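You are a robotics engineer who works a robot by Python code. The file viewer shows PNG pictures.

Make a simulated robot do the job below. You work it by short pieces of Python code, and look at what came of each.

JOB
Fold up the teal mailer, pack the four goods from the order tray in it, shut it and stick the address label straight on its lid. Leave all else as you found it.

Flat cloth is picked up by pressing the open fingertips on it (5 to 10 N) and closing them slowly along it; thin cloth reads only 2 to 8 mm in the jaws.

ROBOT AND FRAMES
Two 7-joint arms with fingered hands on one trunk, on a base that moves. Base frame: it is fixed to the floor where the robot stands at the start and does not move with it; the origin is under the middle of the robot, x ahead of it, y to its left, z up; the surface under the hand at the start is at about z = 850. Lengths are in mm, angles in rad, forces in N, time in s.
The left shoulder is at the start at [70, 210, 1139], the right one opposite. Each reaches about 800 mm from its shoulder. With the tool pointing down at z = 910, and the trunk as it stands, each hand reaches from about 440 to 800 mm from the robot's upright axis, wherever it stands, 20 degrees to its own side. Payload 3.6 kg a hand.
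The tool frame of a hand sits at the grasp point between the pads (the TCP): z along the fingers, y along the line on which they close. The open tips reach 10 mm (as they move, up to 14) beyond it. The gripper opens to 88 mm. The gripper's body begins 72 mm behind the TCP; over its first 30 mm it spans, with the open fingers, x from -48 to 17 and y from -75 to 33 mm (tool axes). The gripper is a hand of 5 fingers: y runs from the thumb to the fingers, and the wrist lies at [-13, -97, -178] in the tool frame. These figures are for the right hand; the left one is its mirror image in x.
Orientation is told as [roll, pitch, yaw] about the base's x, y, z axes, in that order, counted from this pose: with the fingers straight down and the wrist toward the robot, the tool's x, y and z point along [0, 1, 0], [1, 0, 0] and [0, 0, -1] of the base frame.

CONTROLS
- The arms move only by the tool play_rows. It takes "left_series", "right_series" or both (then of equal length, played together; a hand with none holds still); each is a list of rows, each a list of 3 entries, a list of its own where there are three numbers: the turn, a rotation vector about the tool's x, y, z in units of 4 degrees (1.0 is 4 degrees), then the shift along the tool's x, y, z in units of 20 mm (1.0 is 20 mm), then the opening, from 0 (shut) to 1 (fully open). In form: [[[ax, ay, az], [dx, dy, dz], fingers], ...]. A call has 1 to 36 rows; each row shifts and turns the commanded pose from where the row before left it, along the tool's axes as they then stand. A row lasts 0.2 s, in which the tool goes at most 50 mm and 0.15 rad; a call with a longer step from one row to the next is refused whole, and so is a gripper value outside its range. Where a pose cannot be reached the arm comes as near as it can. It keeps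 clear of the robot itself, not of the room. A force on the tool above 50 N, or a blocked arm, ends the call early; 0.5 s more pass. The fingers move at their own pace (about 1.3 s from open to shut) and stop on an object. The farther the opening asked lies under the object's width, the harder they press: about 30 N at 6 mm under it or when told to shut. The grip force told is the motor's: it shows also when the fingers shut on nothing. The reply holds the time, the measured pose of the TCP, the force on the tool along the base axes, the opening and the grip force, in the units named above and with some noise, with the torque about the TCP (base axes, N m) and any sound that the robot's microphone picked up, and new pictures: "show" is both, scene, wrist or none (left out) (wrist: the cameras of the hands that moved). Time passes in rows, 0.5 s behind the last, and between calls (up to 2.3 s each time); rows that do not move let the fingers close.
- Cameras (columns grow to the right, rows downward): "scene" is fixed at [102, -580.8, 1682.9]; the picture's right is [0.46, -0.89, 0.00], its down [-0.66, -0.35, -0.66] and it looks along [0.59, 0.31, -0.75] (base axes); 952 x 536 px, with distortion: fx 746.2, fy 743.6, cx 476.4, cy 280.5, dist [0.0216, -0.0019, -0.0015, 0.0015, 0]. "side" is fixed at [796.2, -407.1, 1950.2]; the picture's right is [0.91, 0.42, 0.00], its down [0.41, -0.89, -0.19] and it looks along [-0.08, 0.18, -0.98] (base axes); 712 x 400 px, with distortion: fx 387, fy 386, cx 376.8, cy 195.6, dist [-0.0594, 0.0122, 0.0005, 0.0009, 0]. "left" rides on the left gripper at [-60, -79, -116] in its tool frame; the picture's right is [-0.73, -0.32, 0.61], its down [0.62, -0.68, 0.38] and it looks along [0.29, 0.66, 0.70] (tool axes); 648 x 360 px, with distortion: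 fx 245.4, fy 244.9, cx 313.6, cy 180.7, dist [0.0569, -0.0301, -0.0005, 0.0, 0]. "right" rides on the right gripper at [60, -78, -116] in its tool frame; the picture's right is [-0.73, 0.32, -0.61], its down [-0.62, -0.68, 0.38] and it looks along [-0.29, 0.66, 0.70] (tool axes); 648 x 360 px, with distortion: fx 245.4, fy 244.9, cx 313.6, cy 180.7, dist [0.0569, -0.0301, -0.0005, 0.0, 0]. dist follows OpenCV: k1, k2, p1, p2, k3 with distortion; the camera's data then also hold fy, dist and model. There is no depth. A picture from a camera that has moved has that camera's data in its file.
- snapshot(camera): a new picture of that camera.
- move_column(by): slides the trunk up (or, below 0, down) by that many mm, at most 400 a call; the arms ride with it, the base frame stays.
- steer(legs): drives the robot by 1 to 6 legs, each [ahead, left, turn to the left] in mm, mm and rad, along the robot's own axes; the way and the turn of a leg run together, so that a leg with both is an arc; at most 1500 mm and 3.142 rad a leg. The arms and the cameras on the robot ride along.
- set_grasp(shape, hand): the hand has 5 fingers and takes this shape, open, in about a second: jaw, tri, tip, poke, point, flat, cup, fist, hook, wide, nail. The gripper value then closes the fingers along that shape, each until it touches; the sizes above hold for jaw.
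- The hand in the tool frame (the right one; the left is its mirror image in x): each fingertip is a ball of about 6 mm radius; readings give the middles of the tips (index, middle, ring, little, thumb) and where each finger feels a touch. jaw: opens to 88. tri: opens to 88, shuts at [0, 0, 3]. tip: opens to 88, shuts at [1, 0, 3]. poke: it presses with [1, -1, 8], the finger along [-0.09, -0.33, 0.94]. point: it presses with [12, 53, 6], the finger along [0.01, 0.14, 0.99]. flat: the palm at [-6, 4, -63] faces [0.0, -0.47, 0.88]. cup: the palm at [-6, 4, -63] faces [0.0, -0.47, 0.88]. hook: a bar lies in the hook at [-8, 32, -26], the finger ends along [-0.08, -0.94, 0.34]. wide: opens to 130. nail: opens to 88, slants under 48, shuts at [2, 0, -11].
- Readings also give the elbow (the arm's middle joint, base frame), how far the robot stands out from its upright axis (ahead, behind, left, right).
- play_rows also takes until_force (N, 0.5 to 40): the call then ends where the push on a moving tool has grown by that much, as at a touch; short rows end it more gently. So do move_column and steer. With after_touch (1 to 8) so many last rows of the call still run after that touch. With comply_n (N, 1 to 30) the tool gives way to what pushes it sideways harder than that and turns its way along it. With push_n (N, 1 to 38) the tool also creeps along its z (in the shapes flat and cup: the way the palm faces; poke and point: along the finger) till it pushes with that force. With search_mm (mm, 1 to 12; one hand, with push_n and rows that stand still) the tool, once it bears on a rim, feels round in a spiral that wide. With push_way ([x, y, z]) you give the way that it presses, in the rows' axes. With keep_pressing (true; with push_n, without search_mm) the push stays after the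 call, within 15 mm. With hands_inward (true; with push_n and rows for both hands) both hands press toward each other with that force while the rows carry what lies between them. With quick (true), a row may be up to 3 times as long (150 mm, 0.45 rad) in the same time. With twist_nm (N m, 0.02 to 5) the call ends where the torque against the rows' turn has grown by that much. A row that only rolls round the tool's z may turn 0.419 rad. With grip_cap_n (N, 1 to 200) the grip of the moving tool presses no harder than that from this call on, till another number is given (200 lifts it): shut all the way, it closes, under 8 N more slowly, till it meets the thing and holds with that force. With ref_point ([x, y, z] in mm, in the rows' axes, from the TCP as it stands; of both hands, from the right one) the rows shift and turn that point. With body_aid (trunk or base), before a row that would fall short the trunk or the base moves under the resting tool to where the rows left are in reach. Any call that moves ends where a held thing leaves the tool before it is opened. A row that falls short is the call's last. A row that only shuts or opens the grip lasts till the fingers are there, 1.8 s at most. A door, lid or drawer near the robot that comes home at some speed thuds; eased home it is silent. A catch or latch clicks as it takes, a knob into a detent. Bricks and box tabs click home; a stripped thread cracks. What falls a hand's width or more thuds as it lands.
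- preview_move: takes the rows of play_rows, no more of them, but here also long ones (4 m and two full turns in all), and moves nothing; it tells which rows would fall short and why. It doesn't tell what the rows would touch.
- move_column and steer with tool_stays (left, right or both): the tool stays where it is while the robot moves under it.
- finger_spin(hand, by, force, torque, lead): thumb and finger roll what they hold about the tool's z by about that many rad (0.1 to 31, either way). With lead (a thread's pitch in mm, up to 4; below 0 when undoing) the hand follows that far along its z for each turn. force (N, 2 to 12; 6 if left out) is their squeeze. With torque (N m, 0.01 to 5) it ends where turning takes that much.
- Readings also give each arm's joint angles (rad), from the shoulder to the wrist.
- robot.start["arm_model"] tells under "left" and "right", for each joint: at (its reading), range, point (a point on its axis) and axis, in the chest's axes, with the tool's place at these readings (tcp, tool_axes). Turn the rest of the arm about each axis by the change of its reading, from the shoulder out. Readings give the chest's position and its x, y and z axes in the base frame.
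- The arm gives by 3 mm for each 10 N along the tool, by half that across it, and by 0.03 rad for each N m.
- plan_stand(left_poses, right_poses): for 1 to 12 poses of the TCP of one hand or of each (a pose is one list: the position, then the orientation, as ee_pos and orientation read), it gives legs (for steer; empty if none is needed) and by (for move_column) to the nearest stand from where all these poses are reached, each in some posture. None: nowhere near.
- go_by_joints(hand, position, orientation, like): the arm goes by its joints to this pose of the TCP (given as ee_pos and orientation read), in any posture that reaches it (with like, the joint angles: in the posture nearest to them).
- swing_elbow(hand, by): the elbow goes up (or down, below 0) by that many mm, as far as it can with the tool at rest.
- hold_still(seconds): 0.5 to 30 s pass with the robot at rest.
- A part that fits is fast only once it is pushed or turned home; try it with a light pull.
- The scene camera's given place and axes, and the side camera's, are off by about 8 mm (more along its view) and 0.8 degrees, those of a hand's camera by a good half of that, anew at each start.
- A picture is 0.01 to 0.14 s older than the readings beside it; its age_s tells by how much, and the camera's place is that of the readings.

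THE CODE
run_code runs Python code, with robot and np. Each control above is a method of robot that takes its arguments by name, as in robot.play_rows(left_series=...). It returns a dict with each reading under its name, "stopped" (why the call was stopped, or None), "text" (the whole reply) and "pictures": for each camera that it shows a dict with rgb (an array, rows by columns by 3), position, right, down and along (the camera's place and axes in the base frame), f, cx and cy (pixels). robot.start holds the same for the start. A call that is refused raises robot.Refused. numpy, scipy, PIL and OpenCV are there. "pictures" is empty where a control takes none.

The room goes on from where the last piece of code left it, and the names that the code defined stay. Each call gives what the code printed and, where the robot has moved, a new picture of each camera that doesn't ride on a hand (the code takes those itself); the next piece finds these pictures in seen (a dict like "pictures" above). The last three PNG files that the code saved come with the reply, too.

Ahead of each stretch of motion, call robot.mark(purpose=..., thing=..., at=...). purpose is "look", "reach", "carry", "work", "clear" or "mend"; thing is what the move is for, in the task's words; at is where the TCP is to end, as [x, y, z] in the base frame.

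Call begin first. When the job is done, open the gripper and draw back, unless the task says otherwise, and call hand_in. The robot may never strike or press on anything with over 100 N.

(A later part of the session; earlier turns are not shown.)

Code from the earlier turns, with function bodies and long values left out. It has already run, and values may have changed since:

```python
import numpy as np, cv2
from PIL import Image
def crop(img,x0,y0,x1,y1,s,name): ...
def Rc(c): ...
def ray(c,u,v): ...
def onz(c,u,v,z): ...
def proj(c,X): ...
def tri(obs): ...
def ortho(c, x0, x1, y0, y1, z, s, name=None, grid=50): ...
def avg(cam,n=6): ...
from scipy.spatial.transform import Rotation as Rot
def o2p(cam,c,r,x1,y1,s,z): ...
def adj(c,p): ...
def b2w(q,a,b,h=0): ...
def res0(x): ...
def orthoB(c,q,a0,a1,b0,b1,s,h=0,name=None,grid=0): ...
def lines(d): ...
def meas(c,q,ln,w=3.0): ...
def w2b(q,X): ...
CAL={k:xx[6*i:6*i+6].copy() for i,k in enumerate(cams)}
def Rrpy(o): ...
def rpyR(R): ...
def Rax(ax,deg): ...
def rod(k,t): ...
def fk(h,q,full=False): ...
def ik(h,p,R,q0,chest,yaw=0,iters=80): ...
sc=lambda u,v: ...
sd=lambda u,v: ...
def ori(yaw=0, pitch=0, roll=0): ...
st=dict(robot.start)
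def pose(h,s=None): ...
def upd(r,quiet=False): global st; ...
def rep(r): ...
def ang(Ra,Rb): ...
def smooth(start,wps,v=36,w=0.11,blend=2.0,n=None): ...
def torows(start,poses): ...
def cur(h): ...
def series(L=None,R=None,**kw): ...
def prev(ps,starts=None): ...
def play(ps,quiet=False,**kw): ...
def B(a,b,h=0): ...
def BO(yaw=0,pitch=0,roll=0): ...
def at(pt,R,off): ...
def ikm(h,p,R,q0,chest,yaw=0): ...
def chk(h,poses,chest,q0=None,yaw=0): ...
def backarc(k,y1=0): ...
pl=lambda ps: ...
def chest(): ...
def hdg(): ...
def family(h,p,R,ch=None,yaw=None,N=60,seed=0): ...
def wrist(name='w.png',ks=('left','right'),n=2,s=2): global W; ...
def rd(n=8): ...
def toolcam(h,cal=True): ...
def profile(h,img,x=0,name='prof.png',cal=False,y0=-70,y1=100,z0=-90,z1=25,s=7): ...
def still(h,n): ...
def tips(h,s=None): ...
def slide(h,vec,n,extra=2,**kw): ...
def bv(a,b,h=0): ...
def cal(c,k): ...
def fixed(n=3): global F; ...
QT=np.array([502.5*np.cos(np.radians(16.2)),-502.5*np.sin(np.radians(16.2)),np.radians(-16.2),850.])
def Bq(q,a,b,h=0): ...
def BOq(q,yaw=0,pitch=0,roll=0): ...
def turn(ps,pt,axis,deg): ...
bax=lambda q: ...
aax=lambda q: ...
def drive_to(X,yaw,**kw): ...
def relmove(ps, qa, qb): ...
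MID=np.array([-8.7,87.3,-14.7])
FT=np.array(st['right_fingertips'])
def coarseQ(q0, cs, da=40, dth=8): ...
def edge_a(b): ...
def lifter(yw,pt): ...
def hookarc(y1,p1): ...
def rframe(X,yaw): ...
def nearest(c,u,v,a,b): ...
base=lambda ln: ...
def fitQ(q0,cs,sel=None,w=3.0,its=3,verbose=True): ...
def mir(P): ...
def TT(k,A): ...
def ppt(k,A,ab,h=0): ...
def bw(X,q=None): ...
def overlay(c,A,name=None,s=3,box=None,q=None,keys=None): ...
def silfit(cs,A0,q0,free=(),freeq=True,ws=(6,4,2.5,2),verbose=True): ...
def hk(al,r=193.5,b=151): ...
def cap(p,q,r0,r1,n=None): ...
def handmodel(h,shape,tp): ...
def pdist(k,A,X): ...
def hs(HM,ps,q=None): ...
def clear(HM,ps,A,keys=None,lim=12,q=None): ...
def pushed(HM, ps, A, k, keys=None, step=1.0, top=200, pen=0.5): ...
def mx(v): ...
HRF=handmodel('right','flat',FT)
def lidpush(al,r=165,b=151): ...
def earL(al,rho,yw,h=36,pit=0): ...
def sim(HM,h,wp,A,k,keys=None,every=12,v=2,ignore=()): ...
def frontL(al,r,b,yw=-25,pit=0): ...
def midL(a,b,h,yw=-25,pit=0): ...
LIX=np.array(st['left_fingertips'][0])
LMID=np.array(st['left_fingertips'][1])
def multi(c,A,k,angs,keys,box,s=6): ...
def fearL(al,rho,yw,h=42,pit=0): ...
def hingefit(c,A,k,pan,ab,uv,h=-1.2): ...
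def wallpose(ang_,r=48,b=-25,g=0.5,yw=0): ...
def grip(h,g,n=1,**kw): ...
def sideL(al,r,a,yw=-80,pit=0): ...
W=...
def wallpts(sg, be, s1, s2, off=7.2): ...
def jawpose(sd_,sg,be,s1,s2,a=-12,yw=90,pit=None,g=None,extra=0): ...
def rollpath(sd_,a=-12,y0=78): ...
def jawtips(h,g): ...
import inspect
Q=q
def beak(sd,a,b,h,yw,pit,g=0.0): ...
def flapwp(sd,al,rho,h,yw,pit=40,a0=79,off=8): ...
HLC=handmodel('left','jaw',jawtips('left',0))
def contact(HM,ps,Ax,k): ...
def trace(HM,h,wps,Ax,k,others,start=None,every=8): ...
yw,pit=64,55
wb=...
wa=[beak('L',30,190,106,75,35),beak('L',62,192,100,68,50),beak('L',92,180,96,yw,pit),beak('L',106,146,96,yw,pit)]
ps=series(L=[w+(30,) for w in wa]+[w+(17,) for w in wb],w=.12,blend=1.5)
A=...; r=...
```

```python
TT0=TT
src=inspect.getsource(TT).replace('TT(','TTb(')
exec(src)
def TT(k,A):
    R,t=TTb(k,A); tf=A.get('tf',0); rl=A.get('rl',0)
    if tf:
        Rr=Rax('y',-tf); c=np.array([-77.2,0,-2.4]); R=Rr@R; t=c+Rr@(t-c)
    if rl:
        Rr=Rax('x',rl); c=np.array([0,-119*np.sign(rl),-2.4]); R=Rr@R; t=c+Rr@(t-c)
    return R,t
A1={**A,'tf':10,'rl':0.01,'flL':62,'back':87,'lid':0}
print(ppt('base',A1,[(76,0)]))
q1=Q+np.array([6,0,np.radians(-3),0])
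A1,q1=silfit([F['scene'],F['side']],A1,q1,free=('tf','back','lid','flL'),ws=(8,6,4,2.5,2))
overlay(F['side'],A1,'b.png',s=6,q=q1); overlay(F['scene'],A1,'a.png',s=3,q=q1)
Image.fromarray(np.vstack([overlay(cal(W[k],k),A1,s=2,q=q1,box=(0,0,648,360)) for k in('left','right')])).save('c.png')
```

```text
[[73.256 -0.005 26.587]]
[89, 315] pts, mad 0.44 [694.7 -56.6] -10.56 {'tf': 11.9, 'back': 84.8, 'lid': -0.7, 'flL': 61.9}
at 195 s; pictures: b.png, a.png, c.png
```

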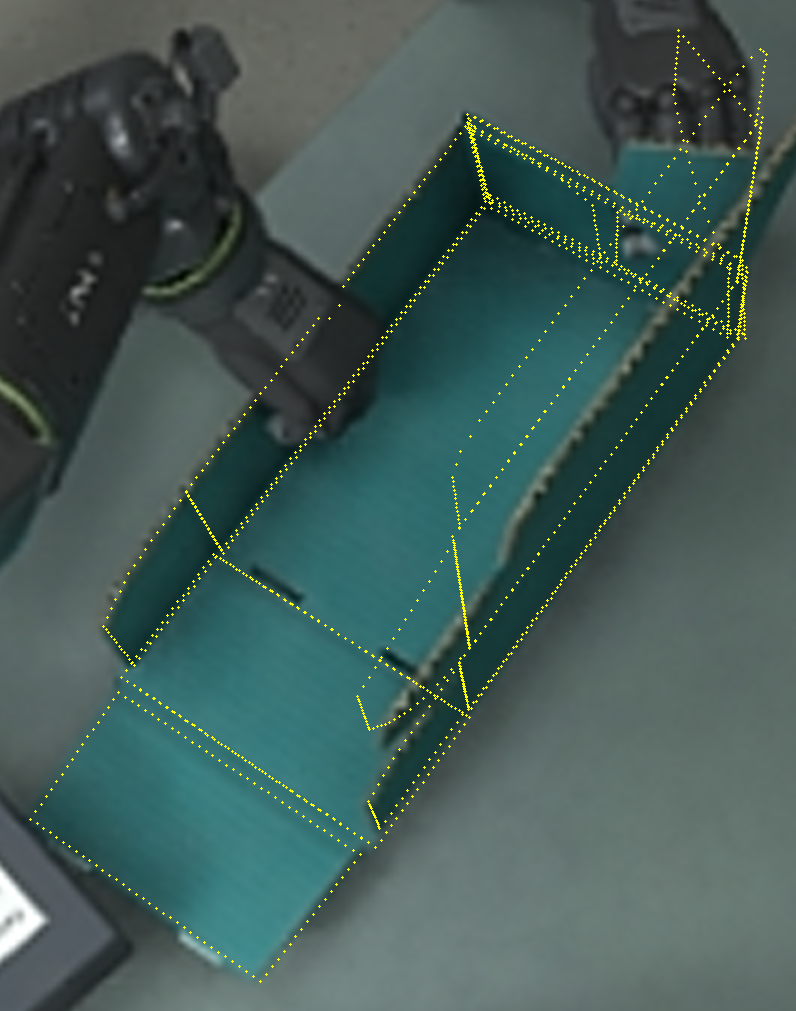

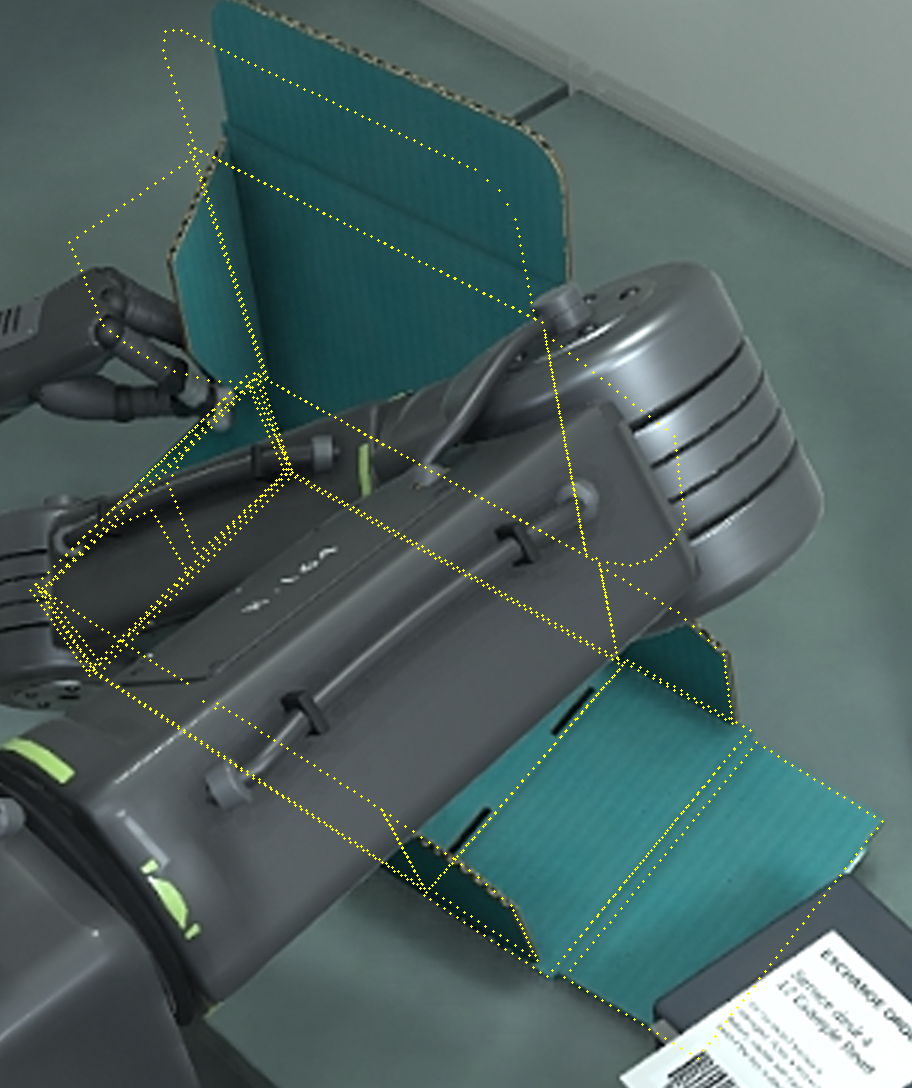

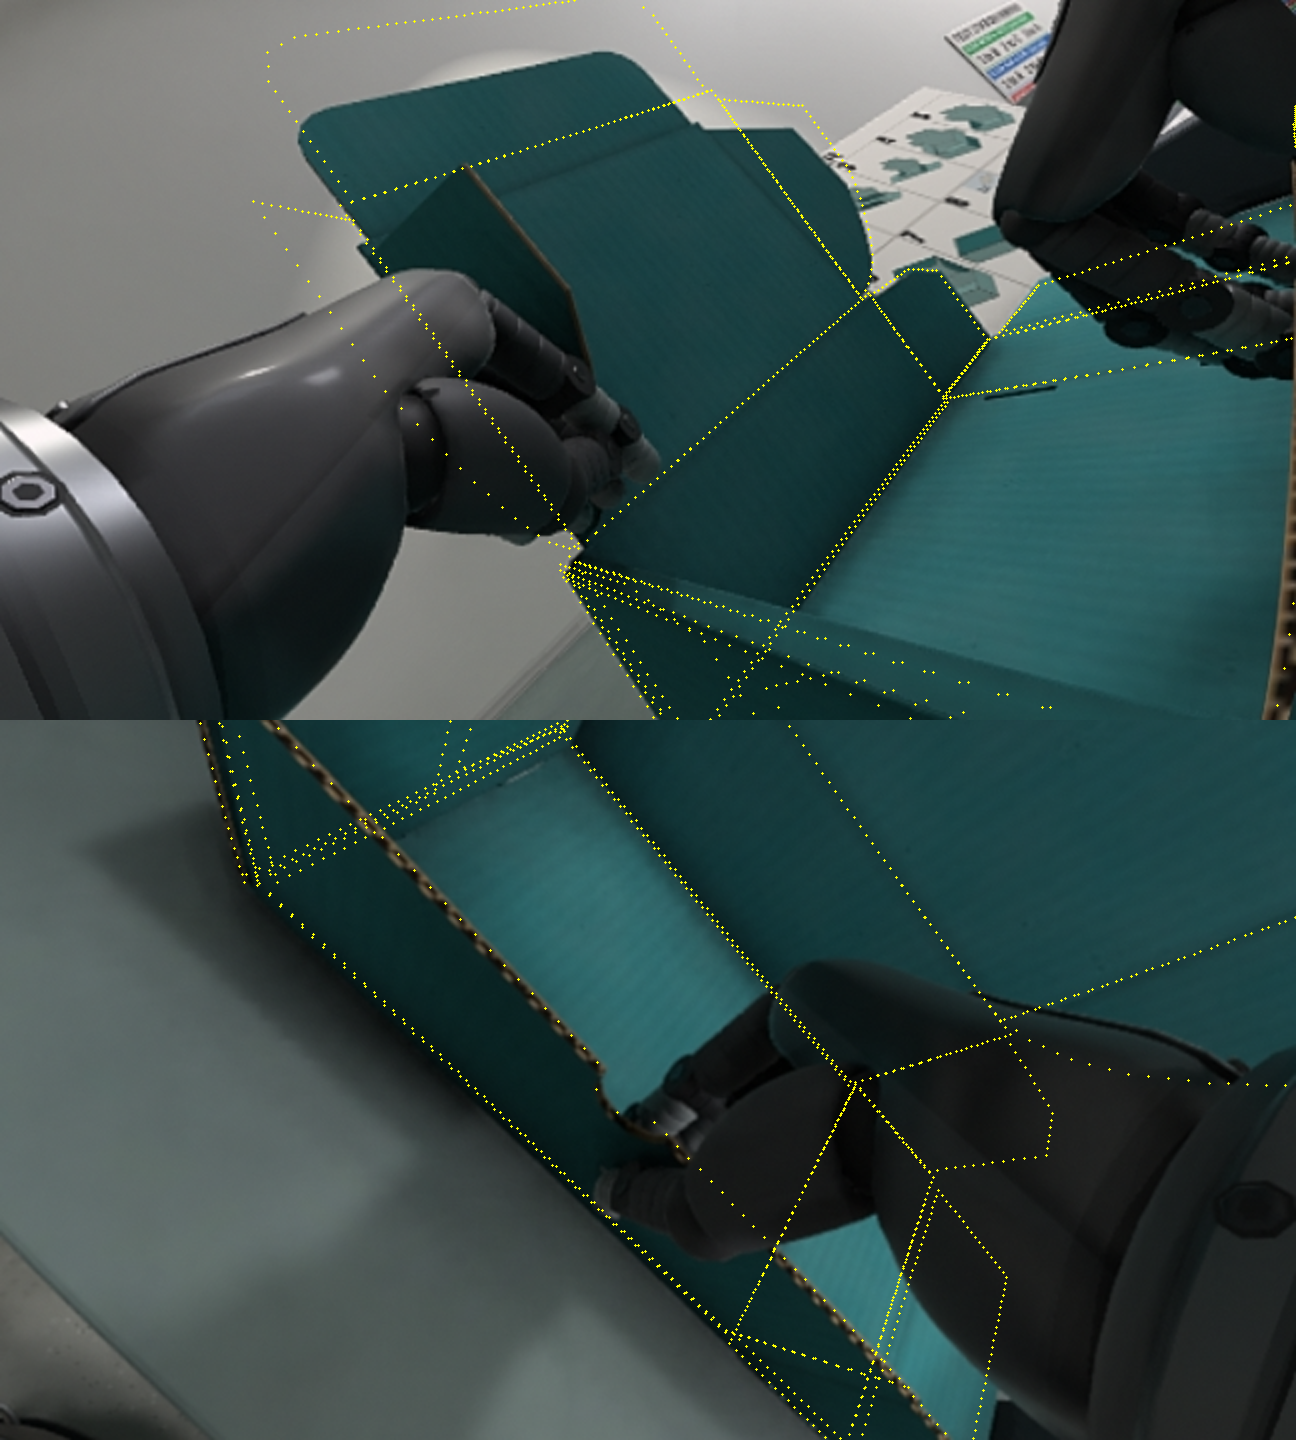

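```python
A1.update(lid=-10,flL=110)
WL=cal(W['left'],'left')
A1,q1=silfit([F['scene'],F['side']],A1,q1,free=('tf','back','lid'),ws=(8,6,4,2.5,2))
print(hingefit(WL,A1,'flL','flL',(272,173),np.array([232.3,82.8])), hingefit(WL,A1,'flL','flL',(220,173),np.array([285,146])))
A1['flL']=hingefit(WL,A1,'flL','flL',(272,173),np.array([232.3,82.8]))[0]
overlay(F['side'],A1,'b.png',s=6,q=q1); overlay(F['scene'],A1,'a.png',s=3,q=q1)
overlay(WL,A1,'c.png',s=2,q=q1,box=(0,0,648,360))
print(clear(HLC,pose('left'),A1,q=q1))
```

```text
[164, 344] pts, mad 0.38 [694.2 -56.9] -10.55 {'tf': 11.4, 'back': 84.7, 'lid': -7.7}
(126.3, array([  9.6, -16.5])) (116.4, array([ -0.4, -17.4]))
{'flL': ('middle', -0.4)}
at 195 s; pictures: b.png, a.png, c.png
```

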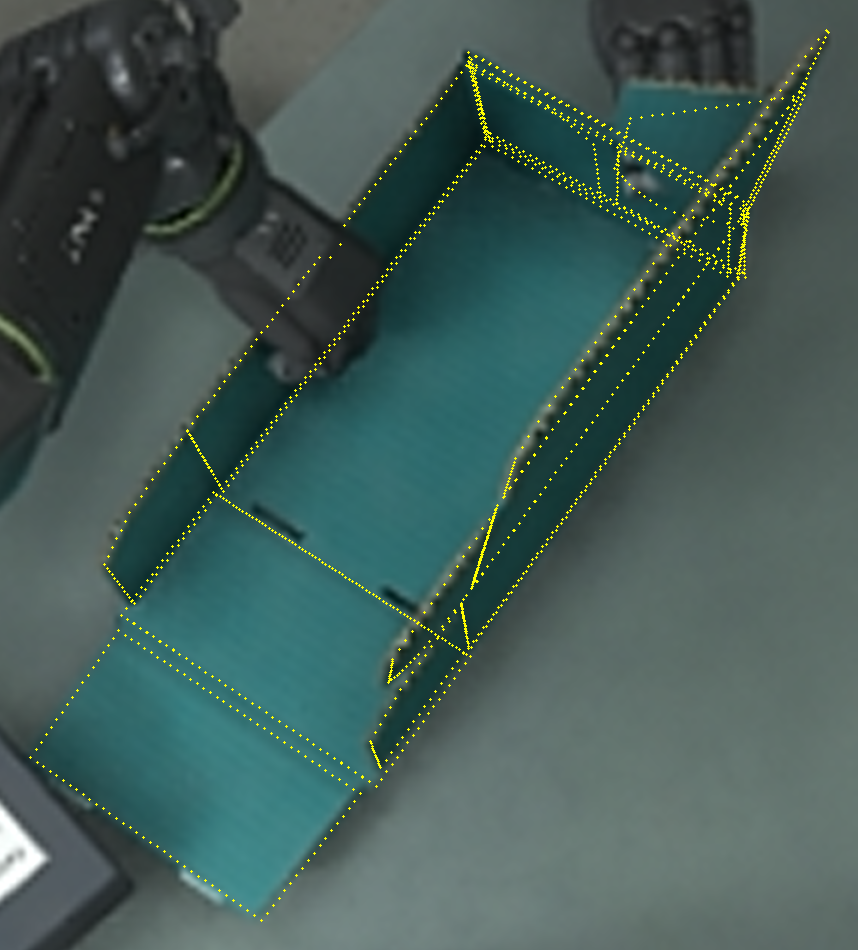

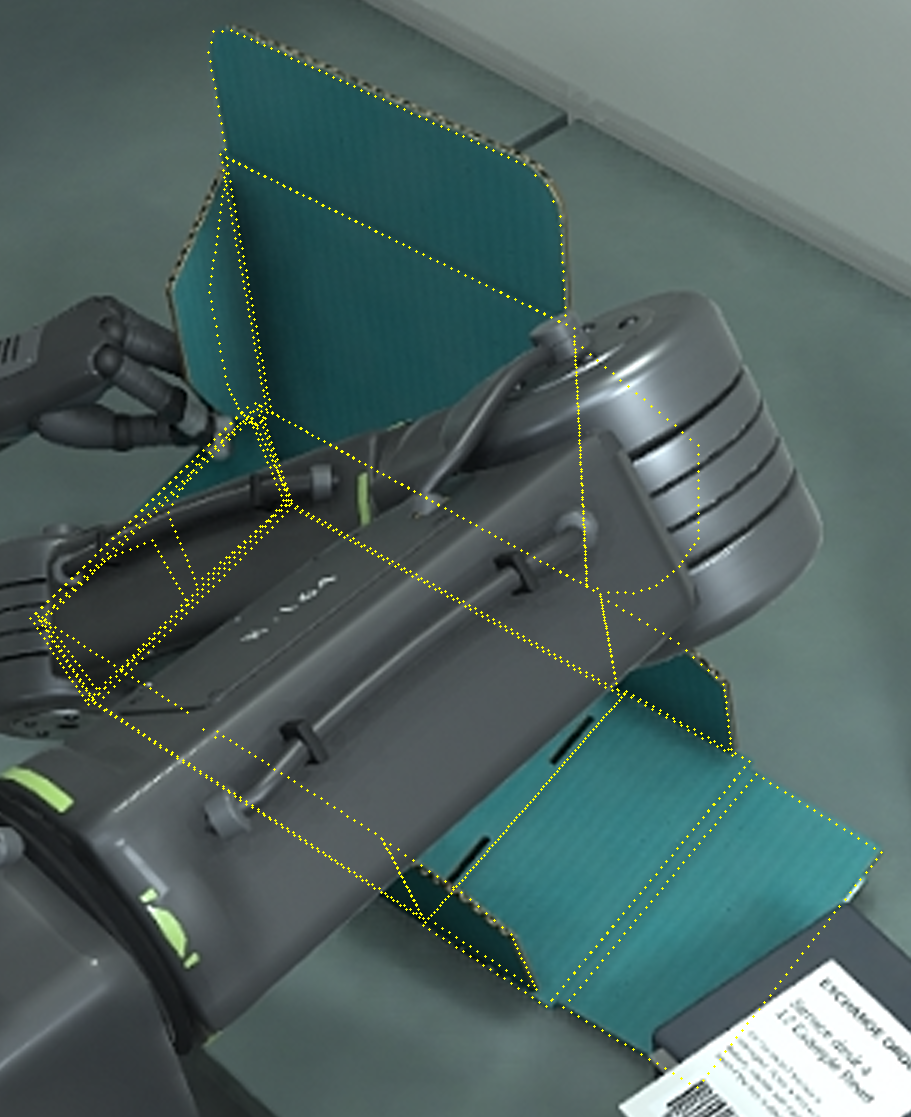

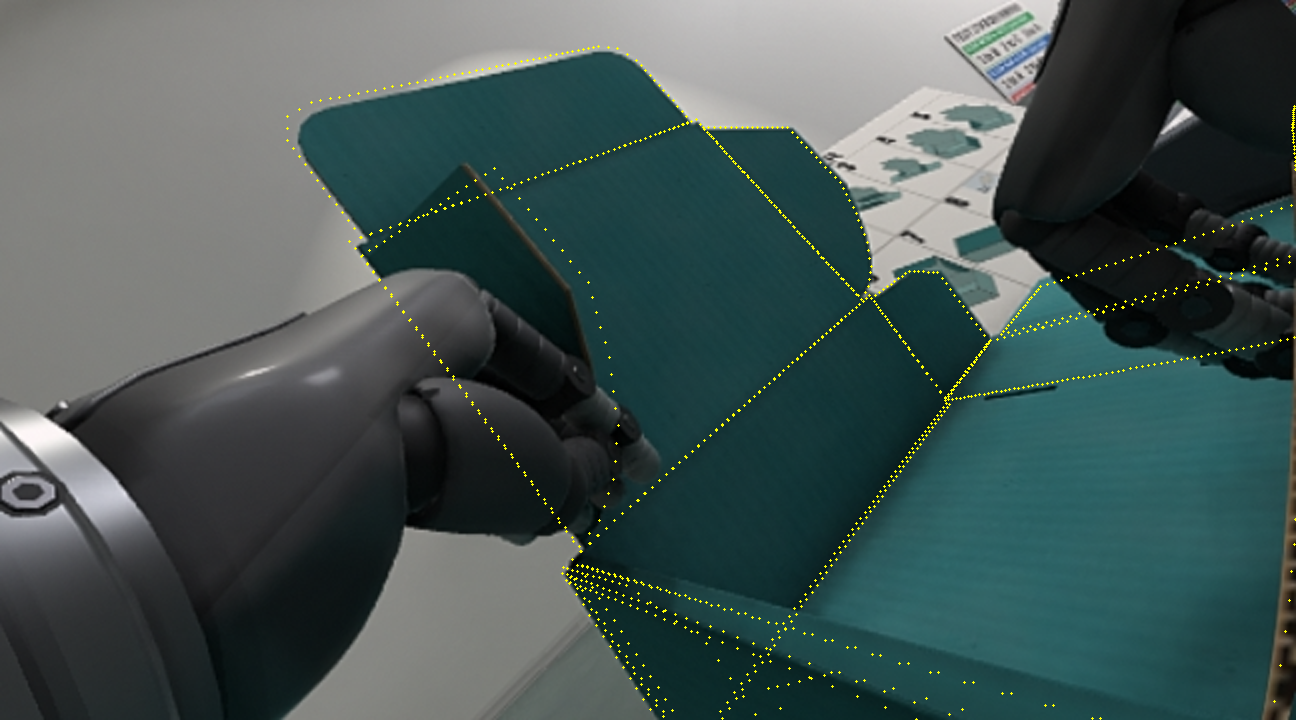

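```python
print(LIX,LMID,FT,MID)
Qs=Q.copy()
def flatR(a,b,h,yw,pit=0,f=1):
    R=BO(yw,pit); return (at(B(a,-b,h),R,FT[f]),R,1.0)
def keyposes():
    return [flatR(100,150,36,70,0,0),flatR(40,80,36,55,0,0),flatR(-95,160,42,45),flatR(-40,80,42,85),flatR(-50,250,10,80),flatR(-20,205,100,80,10)]+[jawpose('R',sg,8,50,50,-12,78,45,.98) for sg in(50,80)]+[jawpose('R',90,60,50,50,-12,90,45,.98),jawpose('R',90,130,35,46,-12),jawpose('R',90,172,42,42,-12)]
for X,Y,yw in((690,20,-16),(670,20,-16),(670,40,-22),(690,40,-22),(660,60,-28),(680,60,-28),(680,0,-22)):
    Q=np.array([X,Y,np.radians(yw),852.4])
    wc=w2b(QT,B(-71,-276,0)).round(0)
    Lh=[(B(-76,25,45),BO(0,0),0),(B(-60,25,85),BO(0,-12),0),beak('L',39,77,150,50,50)]
    print(X,Y,yw,'wing corner',wc[:2],'R',chk('right',keyposes(),chest(),yaw=hdg()),'L',chk('left',Lh,chest(),yaw=hdg()))
Q=Qs; print(QT,[w2b(QT,[*p,900])[:2].round(0) for p in((551,-308),(648,-350),(510.5,-313.8))])
```

```text
[ -9.9  81.3 -21.3] [  8.7  88.7 -16.6] [[ 10.2  80.3 -21.5]
 [ -8.7  87.3 -14.7]
 [-26.8  80.8 -19. ]
 [-45.   63.  -29. ]
 [ 45.   39.8 -37.4]] [ -8.7  87.3 -14.7]
690 20 -16 wing corner [ 84. -65.] R 0.02 0.28 0.03 0.41 0.45 0.40 0.49 0.59 0.67 0.63 0.51 L 0.33 0.28 0.69
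670 20 -16 wing corner [ 65. -70.] R 0.00 0.33 (2) 0.34 0.39 0.34 0.61 0.52 0.63 0.55 0.45 L 0.29 0.26 0.75
670 40 -22 wing corner [ 31. -42.] R 0.07 0.52 0.02 0.22 0.23 0.17 0.45 0.40 0.66 0.64 0.66 L 0.30 0.32 0.50
690 40 -22 wing corner [ 50. -36.] R 0.02 0.59 0.00 0.14 0.28 0.23 0.51 0.46 0.74 0.51 0.54 L 0.37 0.34 0.47
660 60 -28 wing corner [-11. -14.] R 0.32 0.34 0.00 0.22 0.09 0.01 0.30 0.28 0.54 0.44 0.41 L 0.30 0.38 0.27
680 60 -28 wing corner [ 8. -8.] R 0.29 0.39 0.00 0.20 0.14 0.07 0.35 0.33 0.61 0.38 0.30 L 0.37 0.40 0.22
680 0 -22 wing corner [ 52. -78.] R 0.03 0.52 (5) 0.32 0.30 0.25 0.53 0.45 0.70 0.58 0.45 L 0.36 0.30 0.55
[ 482.548 -140.193   -0.283  850.   ] [array([ 113., -142.]), array([ 217., -155.]), array([  75., -159.])]
at 195 s; pictures: none, as the robot has not moved
```

```python
def slab(X,poly,z0,z1):
    P_=np.array(poly,float); a=P_; d=np.roll(P_,-1,0)-a
    tt=np.clip(((X[:,None,:2]-a)*d).sum(-1)/(d*d).sum(-1),0,1); e=np.linalg.norm(X[:,None,:2]-(a+tt[...,None]*d),axis=-1).min(1)
    cr=d[:,0]*(X[:,None,1]-a[:,1])-d[:,1]*(X[:,None,0]-a[:,0]); e[(cr>0).all(1)|(cr<0).all(1)]=0
    return np.hypot(e,np.maximum(0,np.maximum(z0-X[:,2],X[:,2]-z1)))
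DISP=[(551,-308),(505,-415),(602,-455),(648,-350)]; LABP=[(510.5,-313.8),(480.8,-383.5),(585.5,-428.7),(615.8,-358.6)]
def room(HM,ps):
    X=ps[0]+HM[0][:,:3]@ps[1].T; r=HM[0][:,3]; o={}
    for n,d in(('disp',slab(X,DISP,850,922)-r),('label',slab(X,LABP,923,927)-r),('table',np.where(w2b(QT,X)[:,0]>-r,X[:,2]-850-r,99))):
        i=d.argmin(); o[n]=(str(HM[1][i]),int(round(d[i])))
    return o
def keyposes():
    return [flatR(100,150,36,70,0,0),flatR(100,150,36,60,0,0),flatR(40,80,36,55,0,0),flatR(-95,160,42,60),flatR(-95,160,42,75),flatR(-40,80,42,85),flatR(-50,250,10,75),flatR(-20,205,100,80,10)]+[jawpose('R',sg,8,50,50,-12,78,45,.98) for sg in(50,80)]+[jawpose('R',90,60,50,50,-12,90,45,.98),jawpose('R',90,130,35,46,-12),jawpose('R',90,172,42,42,-12)]
for X,Y,yw in((690,60,-16),(700,60,-20),(720,60,-20),(700,90,-16),(720,90,-20)):
    Q=np.array([X,Y,np.radians(yw),852.4]); kp=keyposes()
    Lh=[(B(-76,25,45),BO(0,0),0),(B(-60,25,85),BO(0,-12),0),beak('L',39,77,150,50,50)]
    print(X,Y,yw,'R',chk('right',kp,chest(),yaw=hdg()),'L',chk('left',Lh,chest(),yaw=hdg()),room(HRF,kp[6]),room(HRF,kp[0]))
Q=Qs
```

```text
690 60 -16 R 0.00 0.07 0.52 0.11 0.19 0.57 0.35 0.36 0.63 0.57 0.74 0.66 0.52 L 0.34 0.31 0.55 {'disp': ('palm', 27), 'label': ('flange', 11), 'table': ('middle', 6)} {'disp': ('wrist', 86), 'label': ('wrist', 94), 'table': ('middle', 26)}
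700 60 -20 R 0.00 0.46 0.58 0.11 0.18 0.55 0.29 0.30 0.56 0.52 0.72 0.44 0.53 L 0.39 0.35 0.44 {'disp': ('palm', 43), 'label': ('flange', 19), 'table': ('middle', 6)} {'disp': ('wrist', 85), 'label': ('wrist', 93), 'table': ('middle', 26)}
720 60 -20 R 0.00 0.80 0.55 0.16 0.23 0.63 0.35 0.37 0.63 0.59 0.68 0.29 0.05 L 0.46 0.37 0.30 {'disp': ('flange', 32), 'label': ('flange', 15), 'table': ('middle', 6)} {'disp': ('wrist', 89), 'label': ('wrist', 98), 'table': ('middle', 26)}
700 90 -16 R 0.00 0.08 0.53 0.16 0.24 0.64 0.36 0.38 0.64 0.60 0.64 0.27 0.06 L 0.37 0.35 0.46 {'disp': ('flange', 35), 'label': ('flange', 26), 'table': ('middle', 6)} {'disp': ('wrist', 105), 'label': ('wrist', 116), 'table': ('middle', 26)}
720 90 -20 R 0.00 0.62 0.56 0.20 0.26 0.66 0.34 0.35 0.61 0.59 0.78 0.34 0.06 L 0.47 0.40 0.24 {'disp': ('flange', 46), 'label': ('flange', 37), 'table': ('middle', 6)} {'disp': ('wrist', 106), 'label': ('wrist', 118), 'table': ('middle', 26)}
at 195 s; pictures: none, as the robot has not moved
```

```python
Qn=np.array([700,62,np.radians(-20),852.4]); Q=q1.copy()
pL,RL=pose('left'); pR,RR=pose('right')
print('R in tilted frame',w2b(q1,pR).round(1))
l1=(pL+bv(-14,34,-8),RL,0.); 
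r1=(pR+bv(5,2,4),RR,0.)
Q=Qn
preL=beak('L',40,150,150,58,48)
l2=(preL[0]*.5+l1[0]*.5+bv(-10,18,0),Rot.from_matrix([RL,preL[1]]).mean().as_matrix(),0.)
rN=(B(-75,-23,43.5+4.5),Rax('z',-16.2-np.degrees(st['right_orientation'][2]))@RR,0.)
# left leads, right follows
psL=smooth(cur('left'),[l1+(9,),l2+(18,),preL+(18,)],w=.1,blend=1.5,n=14)
psR=smooth(cur('right'),[r1+(1.8,),rN+(14,)],w=.1,blend=2,n=14)
ps={'left':psL,'right':psR}
for i in range(14):
    pr,Rr_,_=psR[i]; yawi=np.arctan2(Rr_[1,1],Rr_[0,1])-np.radians(3.8); qi=np.array([0,0,yawi,852.4]); qi[:2]=pr[:2]-b2w(qi,-75,-23)[:2]
    print(i,w2b(qi,psL[i][0]).round(0),clear(HLC,psL[i],{**A,'flL':75},q=qi,lim=20))
r=prev(ps)
```

```text
R in tilted frame [-82.1 -24.5  42.7]
0 [ 35.  88. 122.] {'lid': ('little', 19.2), 'flL': ('palm', -8.8)}
1 [ 32.  95. 120.] {'flL': ('ring', -7.8)}
2 [ 27. 103. 119.] {'flL': ('ring', -7.5)}
3 [ 23. 110. 117.] {'flL': ('middle', -7.3)}
4 [ 20. 114. 116.] {'flL': ('middle', -8.0)}
5 [ 20. 119. 119.] {'flL': ('middle', -7.9)}
6 [ 21. 124. 122.] {'flL': ('middle', -5.2)}
7 [ 22. 129. 125.] {'flL': ('middle', -0.1)}
8 [ 22. 135. 128.] {'flL': ('index', 1.7)}
9 [ 24. 140. 132.] {'flL': ('index', 3.9)}
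10 [ 28. 144. 136.] {'flL': ('index', 6.7)}
11 [ 34. 149. 141.] {'flL': ('index', 12.2)}
12 [ 39. 155. 146.] {'flL': ('index', 19.5)}
13 [ 41. 158. 148.] {}
preview: left hand would fall short: row 14 (row 14: joint 5, 6 at its end (1 is at the shoulder); short by 6.0 mm and 0.017 rad; the last pose is in reach with the trunk moved by -50.0 mm; with body_aid the robot looks for a place from which the rows are in reach)
left fingertips at the last pose, as now bent (base frame): [[789.0, 194.0, 998.0], [804.0, 197.0, 999.0], [816.0, 202.0, 1000.0], [827.0, 211.0, 1007.0], [796.0, 193.0, 1008.0]]
right fingertips at the last pose, as now bent (base frame): [[625.0, 69.0, 892.0], [620.0, 55.0, 893.0], [615.0, 43.0, 897.0], [611.0, 31.0, 907.0], [613.0, 68.0, 894.0]]
at 195 s; pictures: scene, side
```

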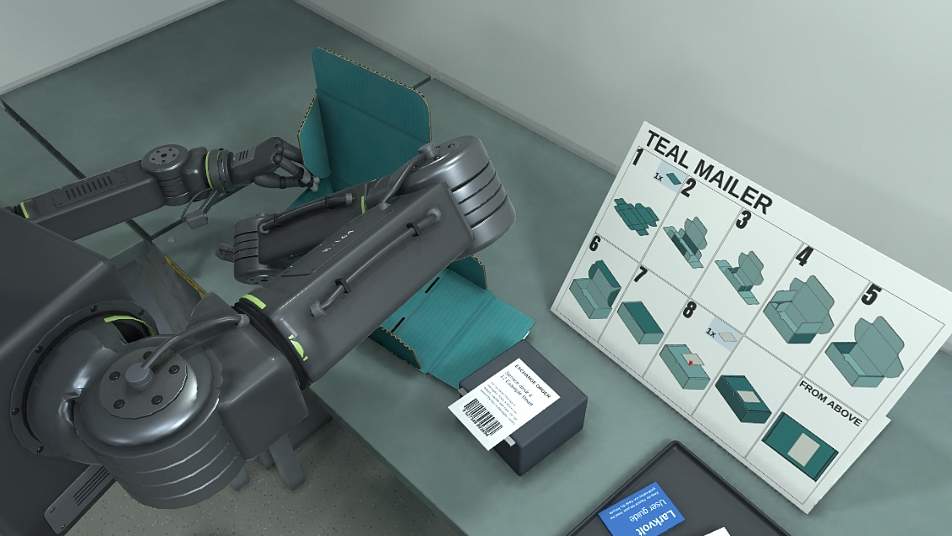

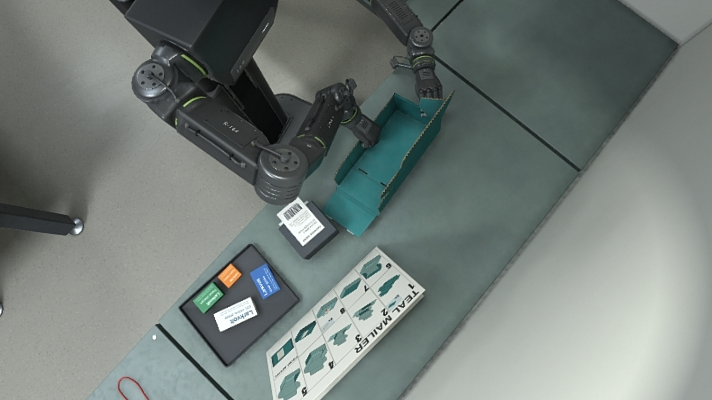

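```python
preL=beak('L',38,146,150,44,40)
Q=q1.copy(); l1=(pL+bv(-16,44,-8),RL,0.); Q=Qn
l2=(preL[0]*.5+l1[0]*.5+bv(-10,18,0),Rot.from_matrix([RL,preL[1]]).mean().as_matrix(),0.)
psL=smooth(cur('left'),[l1+(11,),l2+(18,),preL+(18,)],w=.1,blend=1.5,n=14)
psR=smooth(cur('right'),[r1+(1.3,),rN+(15,)],w=.1,blend=2,n=14)
ps={'left':psL,'right':psR}
for i in range(14):
    pr,Rr_,_=psR[i]; yawi=np.arctan2(Rr_[1,1],Rr_[0,1])-np.radians(3.8); qi=np.array([0,0,yawi,852.4]); qi[:2]=pr[:2]-b2w(qi,-75,-23)[:2]
    print(i,w2b(qi,psL[i][0]).round(0),clear(HLC,psL[i],{**A,'flL':75},q=qi,lim=20))
r=prev(ps)
if 'every row' in r['text']:
    robot.mark(purpose='mend',thing='teal mailer, tipped by the flap fold',at=rN[0].round(0).tolist())
    r=play(ps)
    fixed(); A.update(flL=73,lid=-1,back=87)
    A,q=silfit([F['scene'],F['side']],A,Q,free=('back','lid'),ws=(10,8,6,4,2.5,2))
    overlay(F['side'],A,'b.png',s=6,q=q); overlay(F['scene'],A,'a.png',s=3,q=q)
    wrist('c.png')
```

```text
0 [ 36.  89. 122.] {'lid': ('little', 19.3), 'flL': ('ring', -8.6)}
1 [ 32.  98. 121.] {'flL': ('ring', -8.2)}
2 [ 28. 107. 119.] {'flL': ('middle', -8.4)}
3 [ 24. 117. 117.] {'flL': ('middle', -8.0)}
4 [ 20. 126. 116.] {'flL': ('middle', -2.4)}
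5 [ 20. 133. 118.] {'flL': ('middle', 4.0)}
6 [ 20. 137. 121.] {'flL': ('index', 6.9)}
7 [ 19. 140. 124.] {'flL': ('index', 7.4)}
8 [ 19. 142. 128.] {'flL': ('index', 8.4)}
9 [ 20. 145. 132.] {'flL': ('index', 9.2)}
10 [ 24. 147. 136.] {'flL': ('index', 8.8)}
11 [ 30. 148. 142.] {'flL': ('index', 10.6)}
12 [ 35. 152. 147.] {'flL': ('index', 15.8)}
13 [ 37. 154. 148.] {'flL': ('index', 18.1)}
preview: every row is in reach
left fingertips at the last pose, as now bent (base frame): [[784.0, 192.0, 999.0], [798.0, 197.0, 1000.0], [809.0, 205.0, 1001.0], [818.0, 216.0, 1009.0], [792.0, 191.0, 1008.0]]
right fingertips at the last pose, as now bent (base frame): [[625.0, 69.0, 892.0], [620.0, 55.0, 893.0], [615.0, 43.0, 897.0], [611.0, 31.0, 907.0], [613.0, 68.0, 894.0]]
t 198.0 stopped: None
  L [790.2, 194.5, 1001.6] box [ 39.4 155.4 149.2] rpy [  0.2 -39.8 -63.8] F [0.7, 0.1, 0.5] w 0.0 g 29.8
  R [621.0, 65.0, 896.7] box [-75.3 -24.2  44.3] rpy [  0.1   2.9 -16. ] F [0.9, -1.8, 2.4] w 0.0 g 22.3
   | right_touch: [[5.5, 0.3, 3.7], [-8.8, -0.6, 3.3], [-21.1, -1.5, -1.2], -, [0.4, -3.5, 2.2]]
   | left joints allow a turn about the tool's z of: [0.349, -0.698]
   | right joints allow a turn about the tool's z of: [0.349, -1.571]
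[185, 363] pts, mad 0.27 [697.8  59.9] -22.01 {'back': 86.1, 'lid': -2.4}
at 198 s; pictures: scene, side, b.png, a.png, c.png
```

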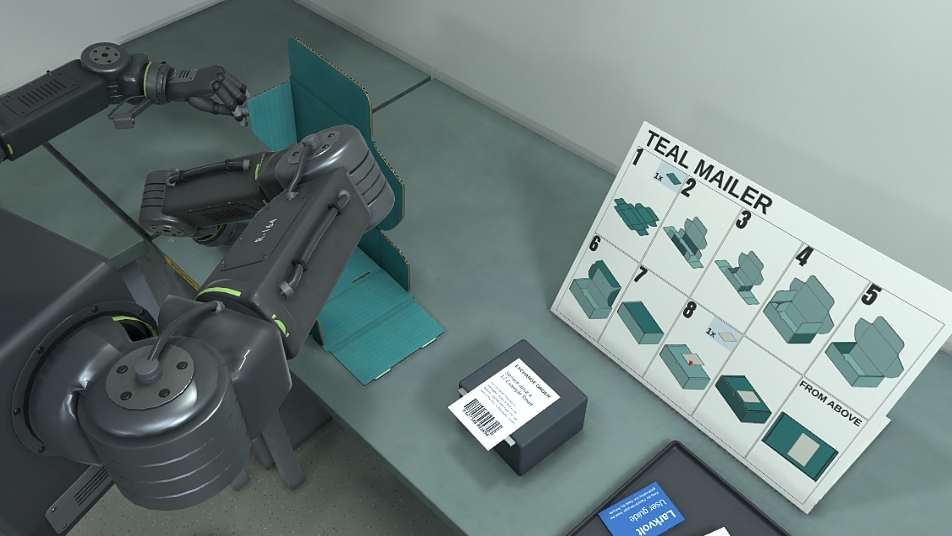

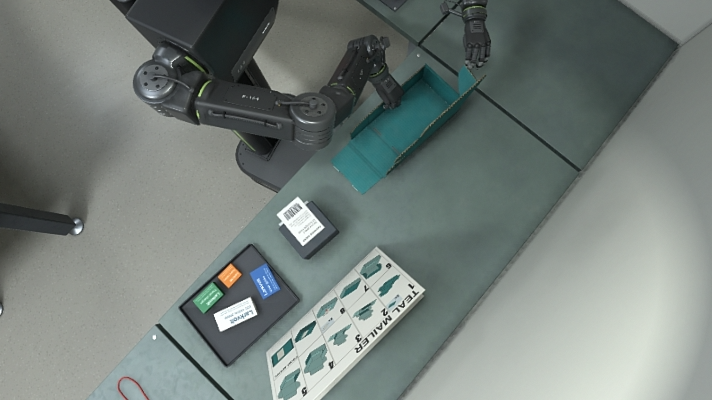

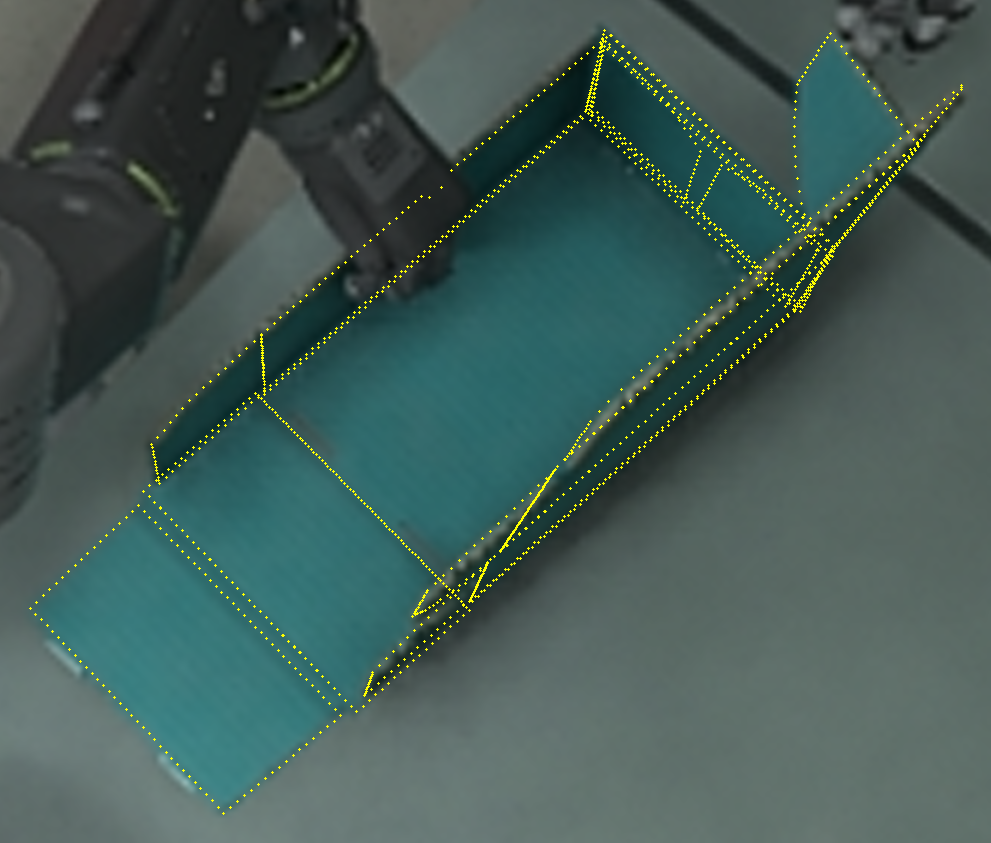

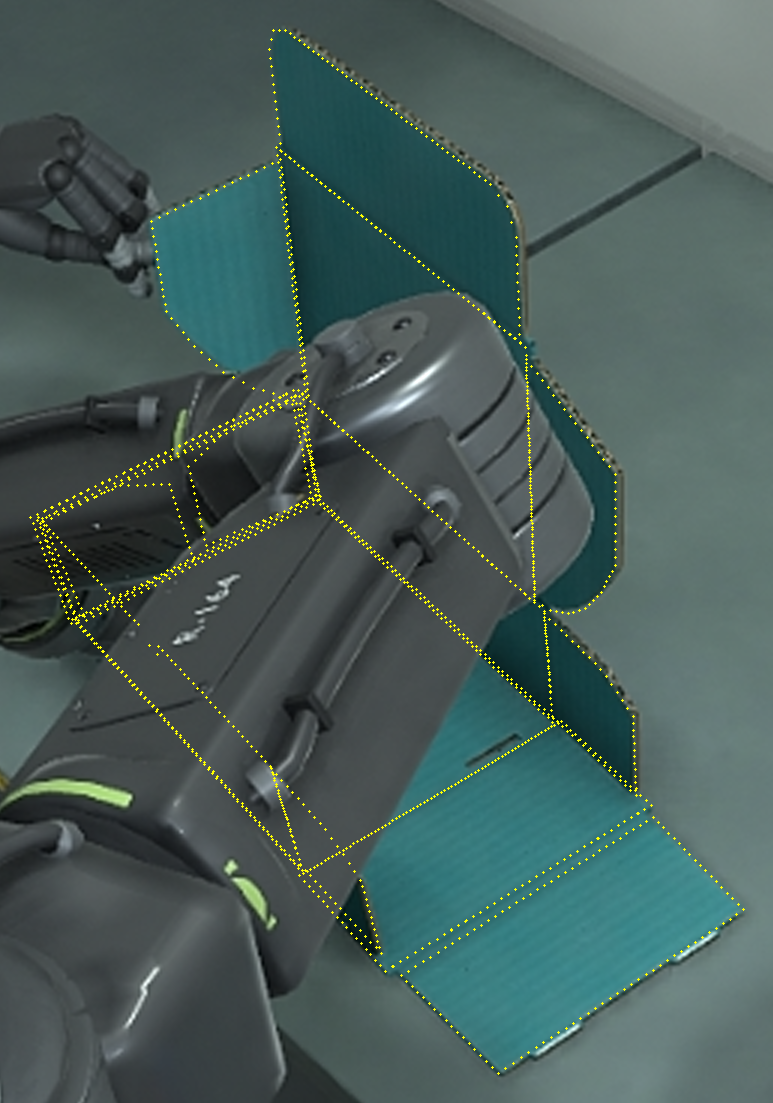

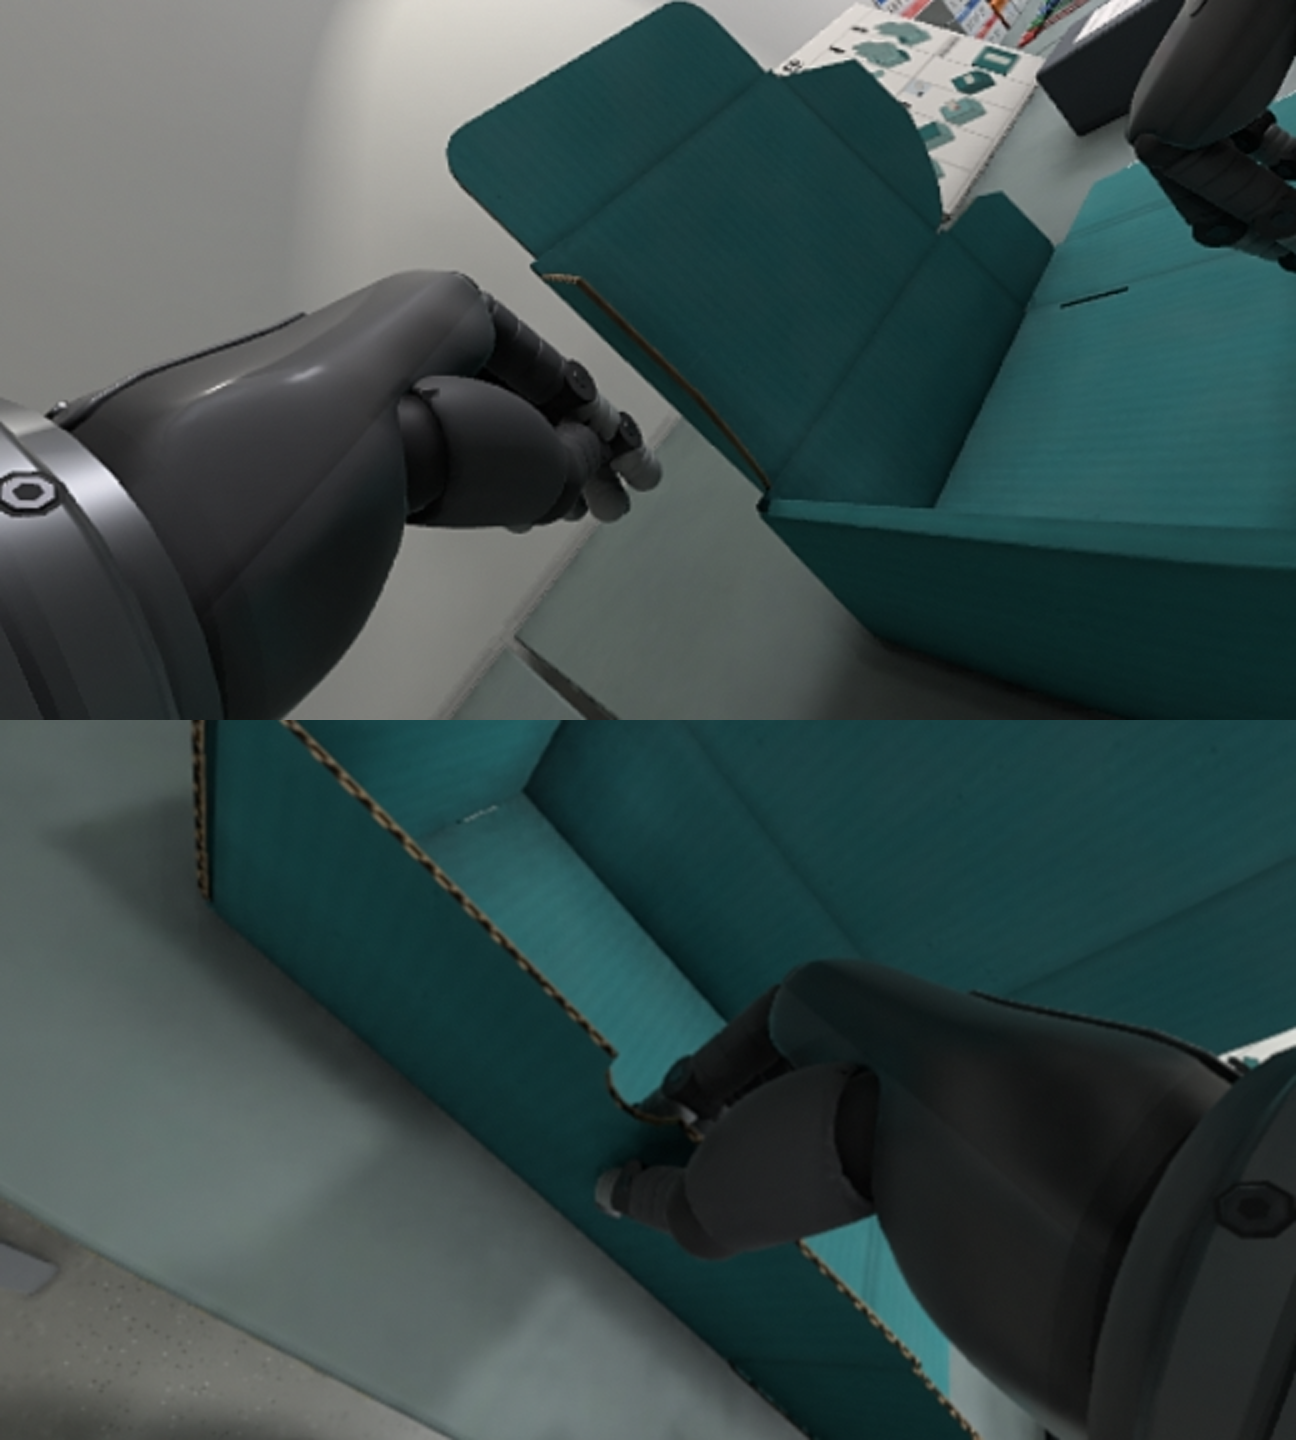

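```python
Q=q.copy()
wb=[beak('L',a,b,h,y,40) for a,b,h,y in((38,126,146,44),(41,102,144,44),(50,83,144,42),(55,76,144,40))]
for lid,bk in((-2.4,86),(-10,85)): trace(HLC,'left',wb,{**A,'lid':lid,'back':bk},'flL',['lid','topL','sideL','back','inL'],every=6)
ps=series(L=wb,v=15,blend=1.5); r=prev(ps)
```

```text
12 [ 36. 140. 146.] 73 ('index', array([ 37., 133., 156.]), 2.0)
    18 [ 38. 128. 144.] 83.0 ('index', array([ 39., 120., 146.]), 0.3)
    24 [ 39. 116. 143.] 96.0 ('index', array([ 40., 108., 145.]), -0.1)
    30 [ 42. 105. 142.] 110.0 ('index', array([ 43.,  97., 144.]), -0.4)
    36 [ 47.  94. 142.] 128.0 ('middle', array([ 62.,  93., 164.]), -0.5)
    42 [ 52.  85. 142.] 146.0 ('middle', array([ 67.,  85., 164.]), -0.1)
  final 148.0 {'lid': ('little', 7.9, 45)}
    12 [ 36. 140. 146.] 73 ('index', array([ 37., 133., 156.]), -0.4)
    18 [ 38. 128. 144.] 84.0 ('index', array([ 39., 120., 146.]), 0.1)
    24 [ 39. 116. 143.] 95.0 ('index', array([ 40., 108., 145.]), -0.1)
    30 [ 42. 105. 142.] 107.0 ('index', array([ 43.,  97., 144.]), 0.2)
    36 [ 47.  94. 142.] 119.0 ('index', array([ 48.,  86., 144.]), -0.1)
    42 [ 52.  85. 142.] 130.0 ('middle', array([ 67.,  85., 159.]), -0.3)
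  final 132.0 {}
preview: every row is in reach
left fingertips at the last pose, as now bent (base frame): [[771.0, 118.0, 991.0], [780.0, 128.0, 993.0], [798.0, 126.0, 997.0], [807.0, 137.0, 1005.0], [780.0, 111.0, 1010.0]]
at 198 s; pictures: scene, side
```

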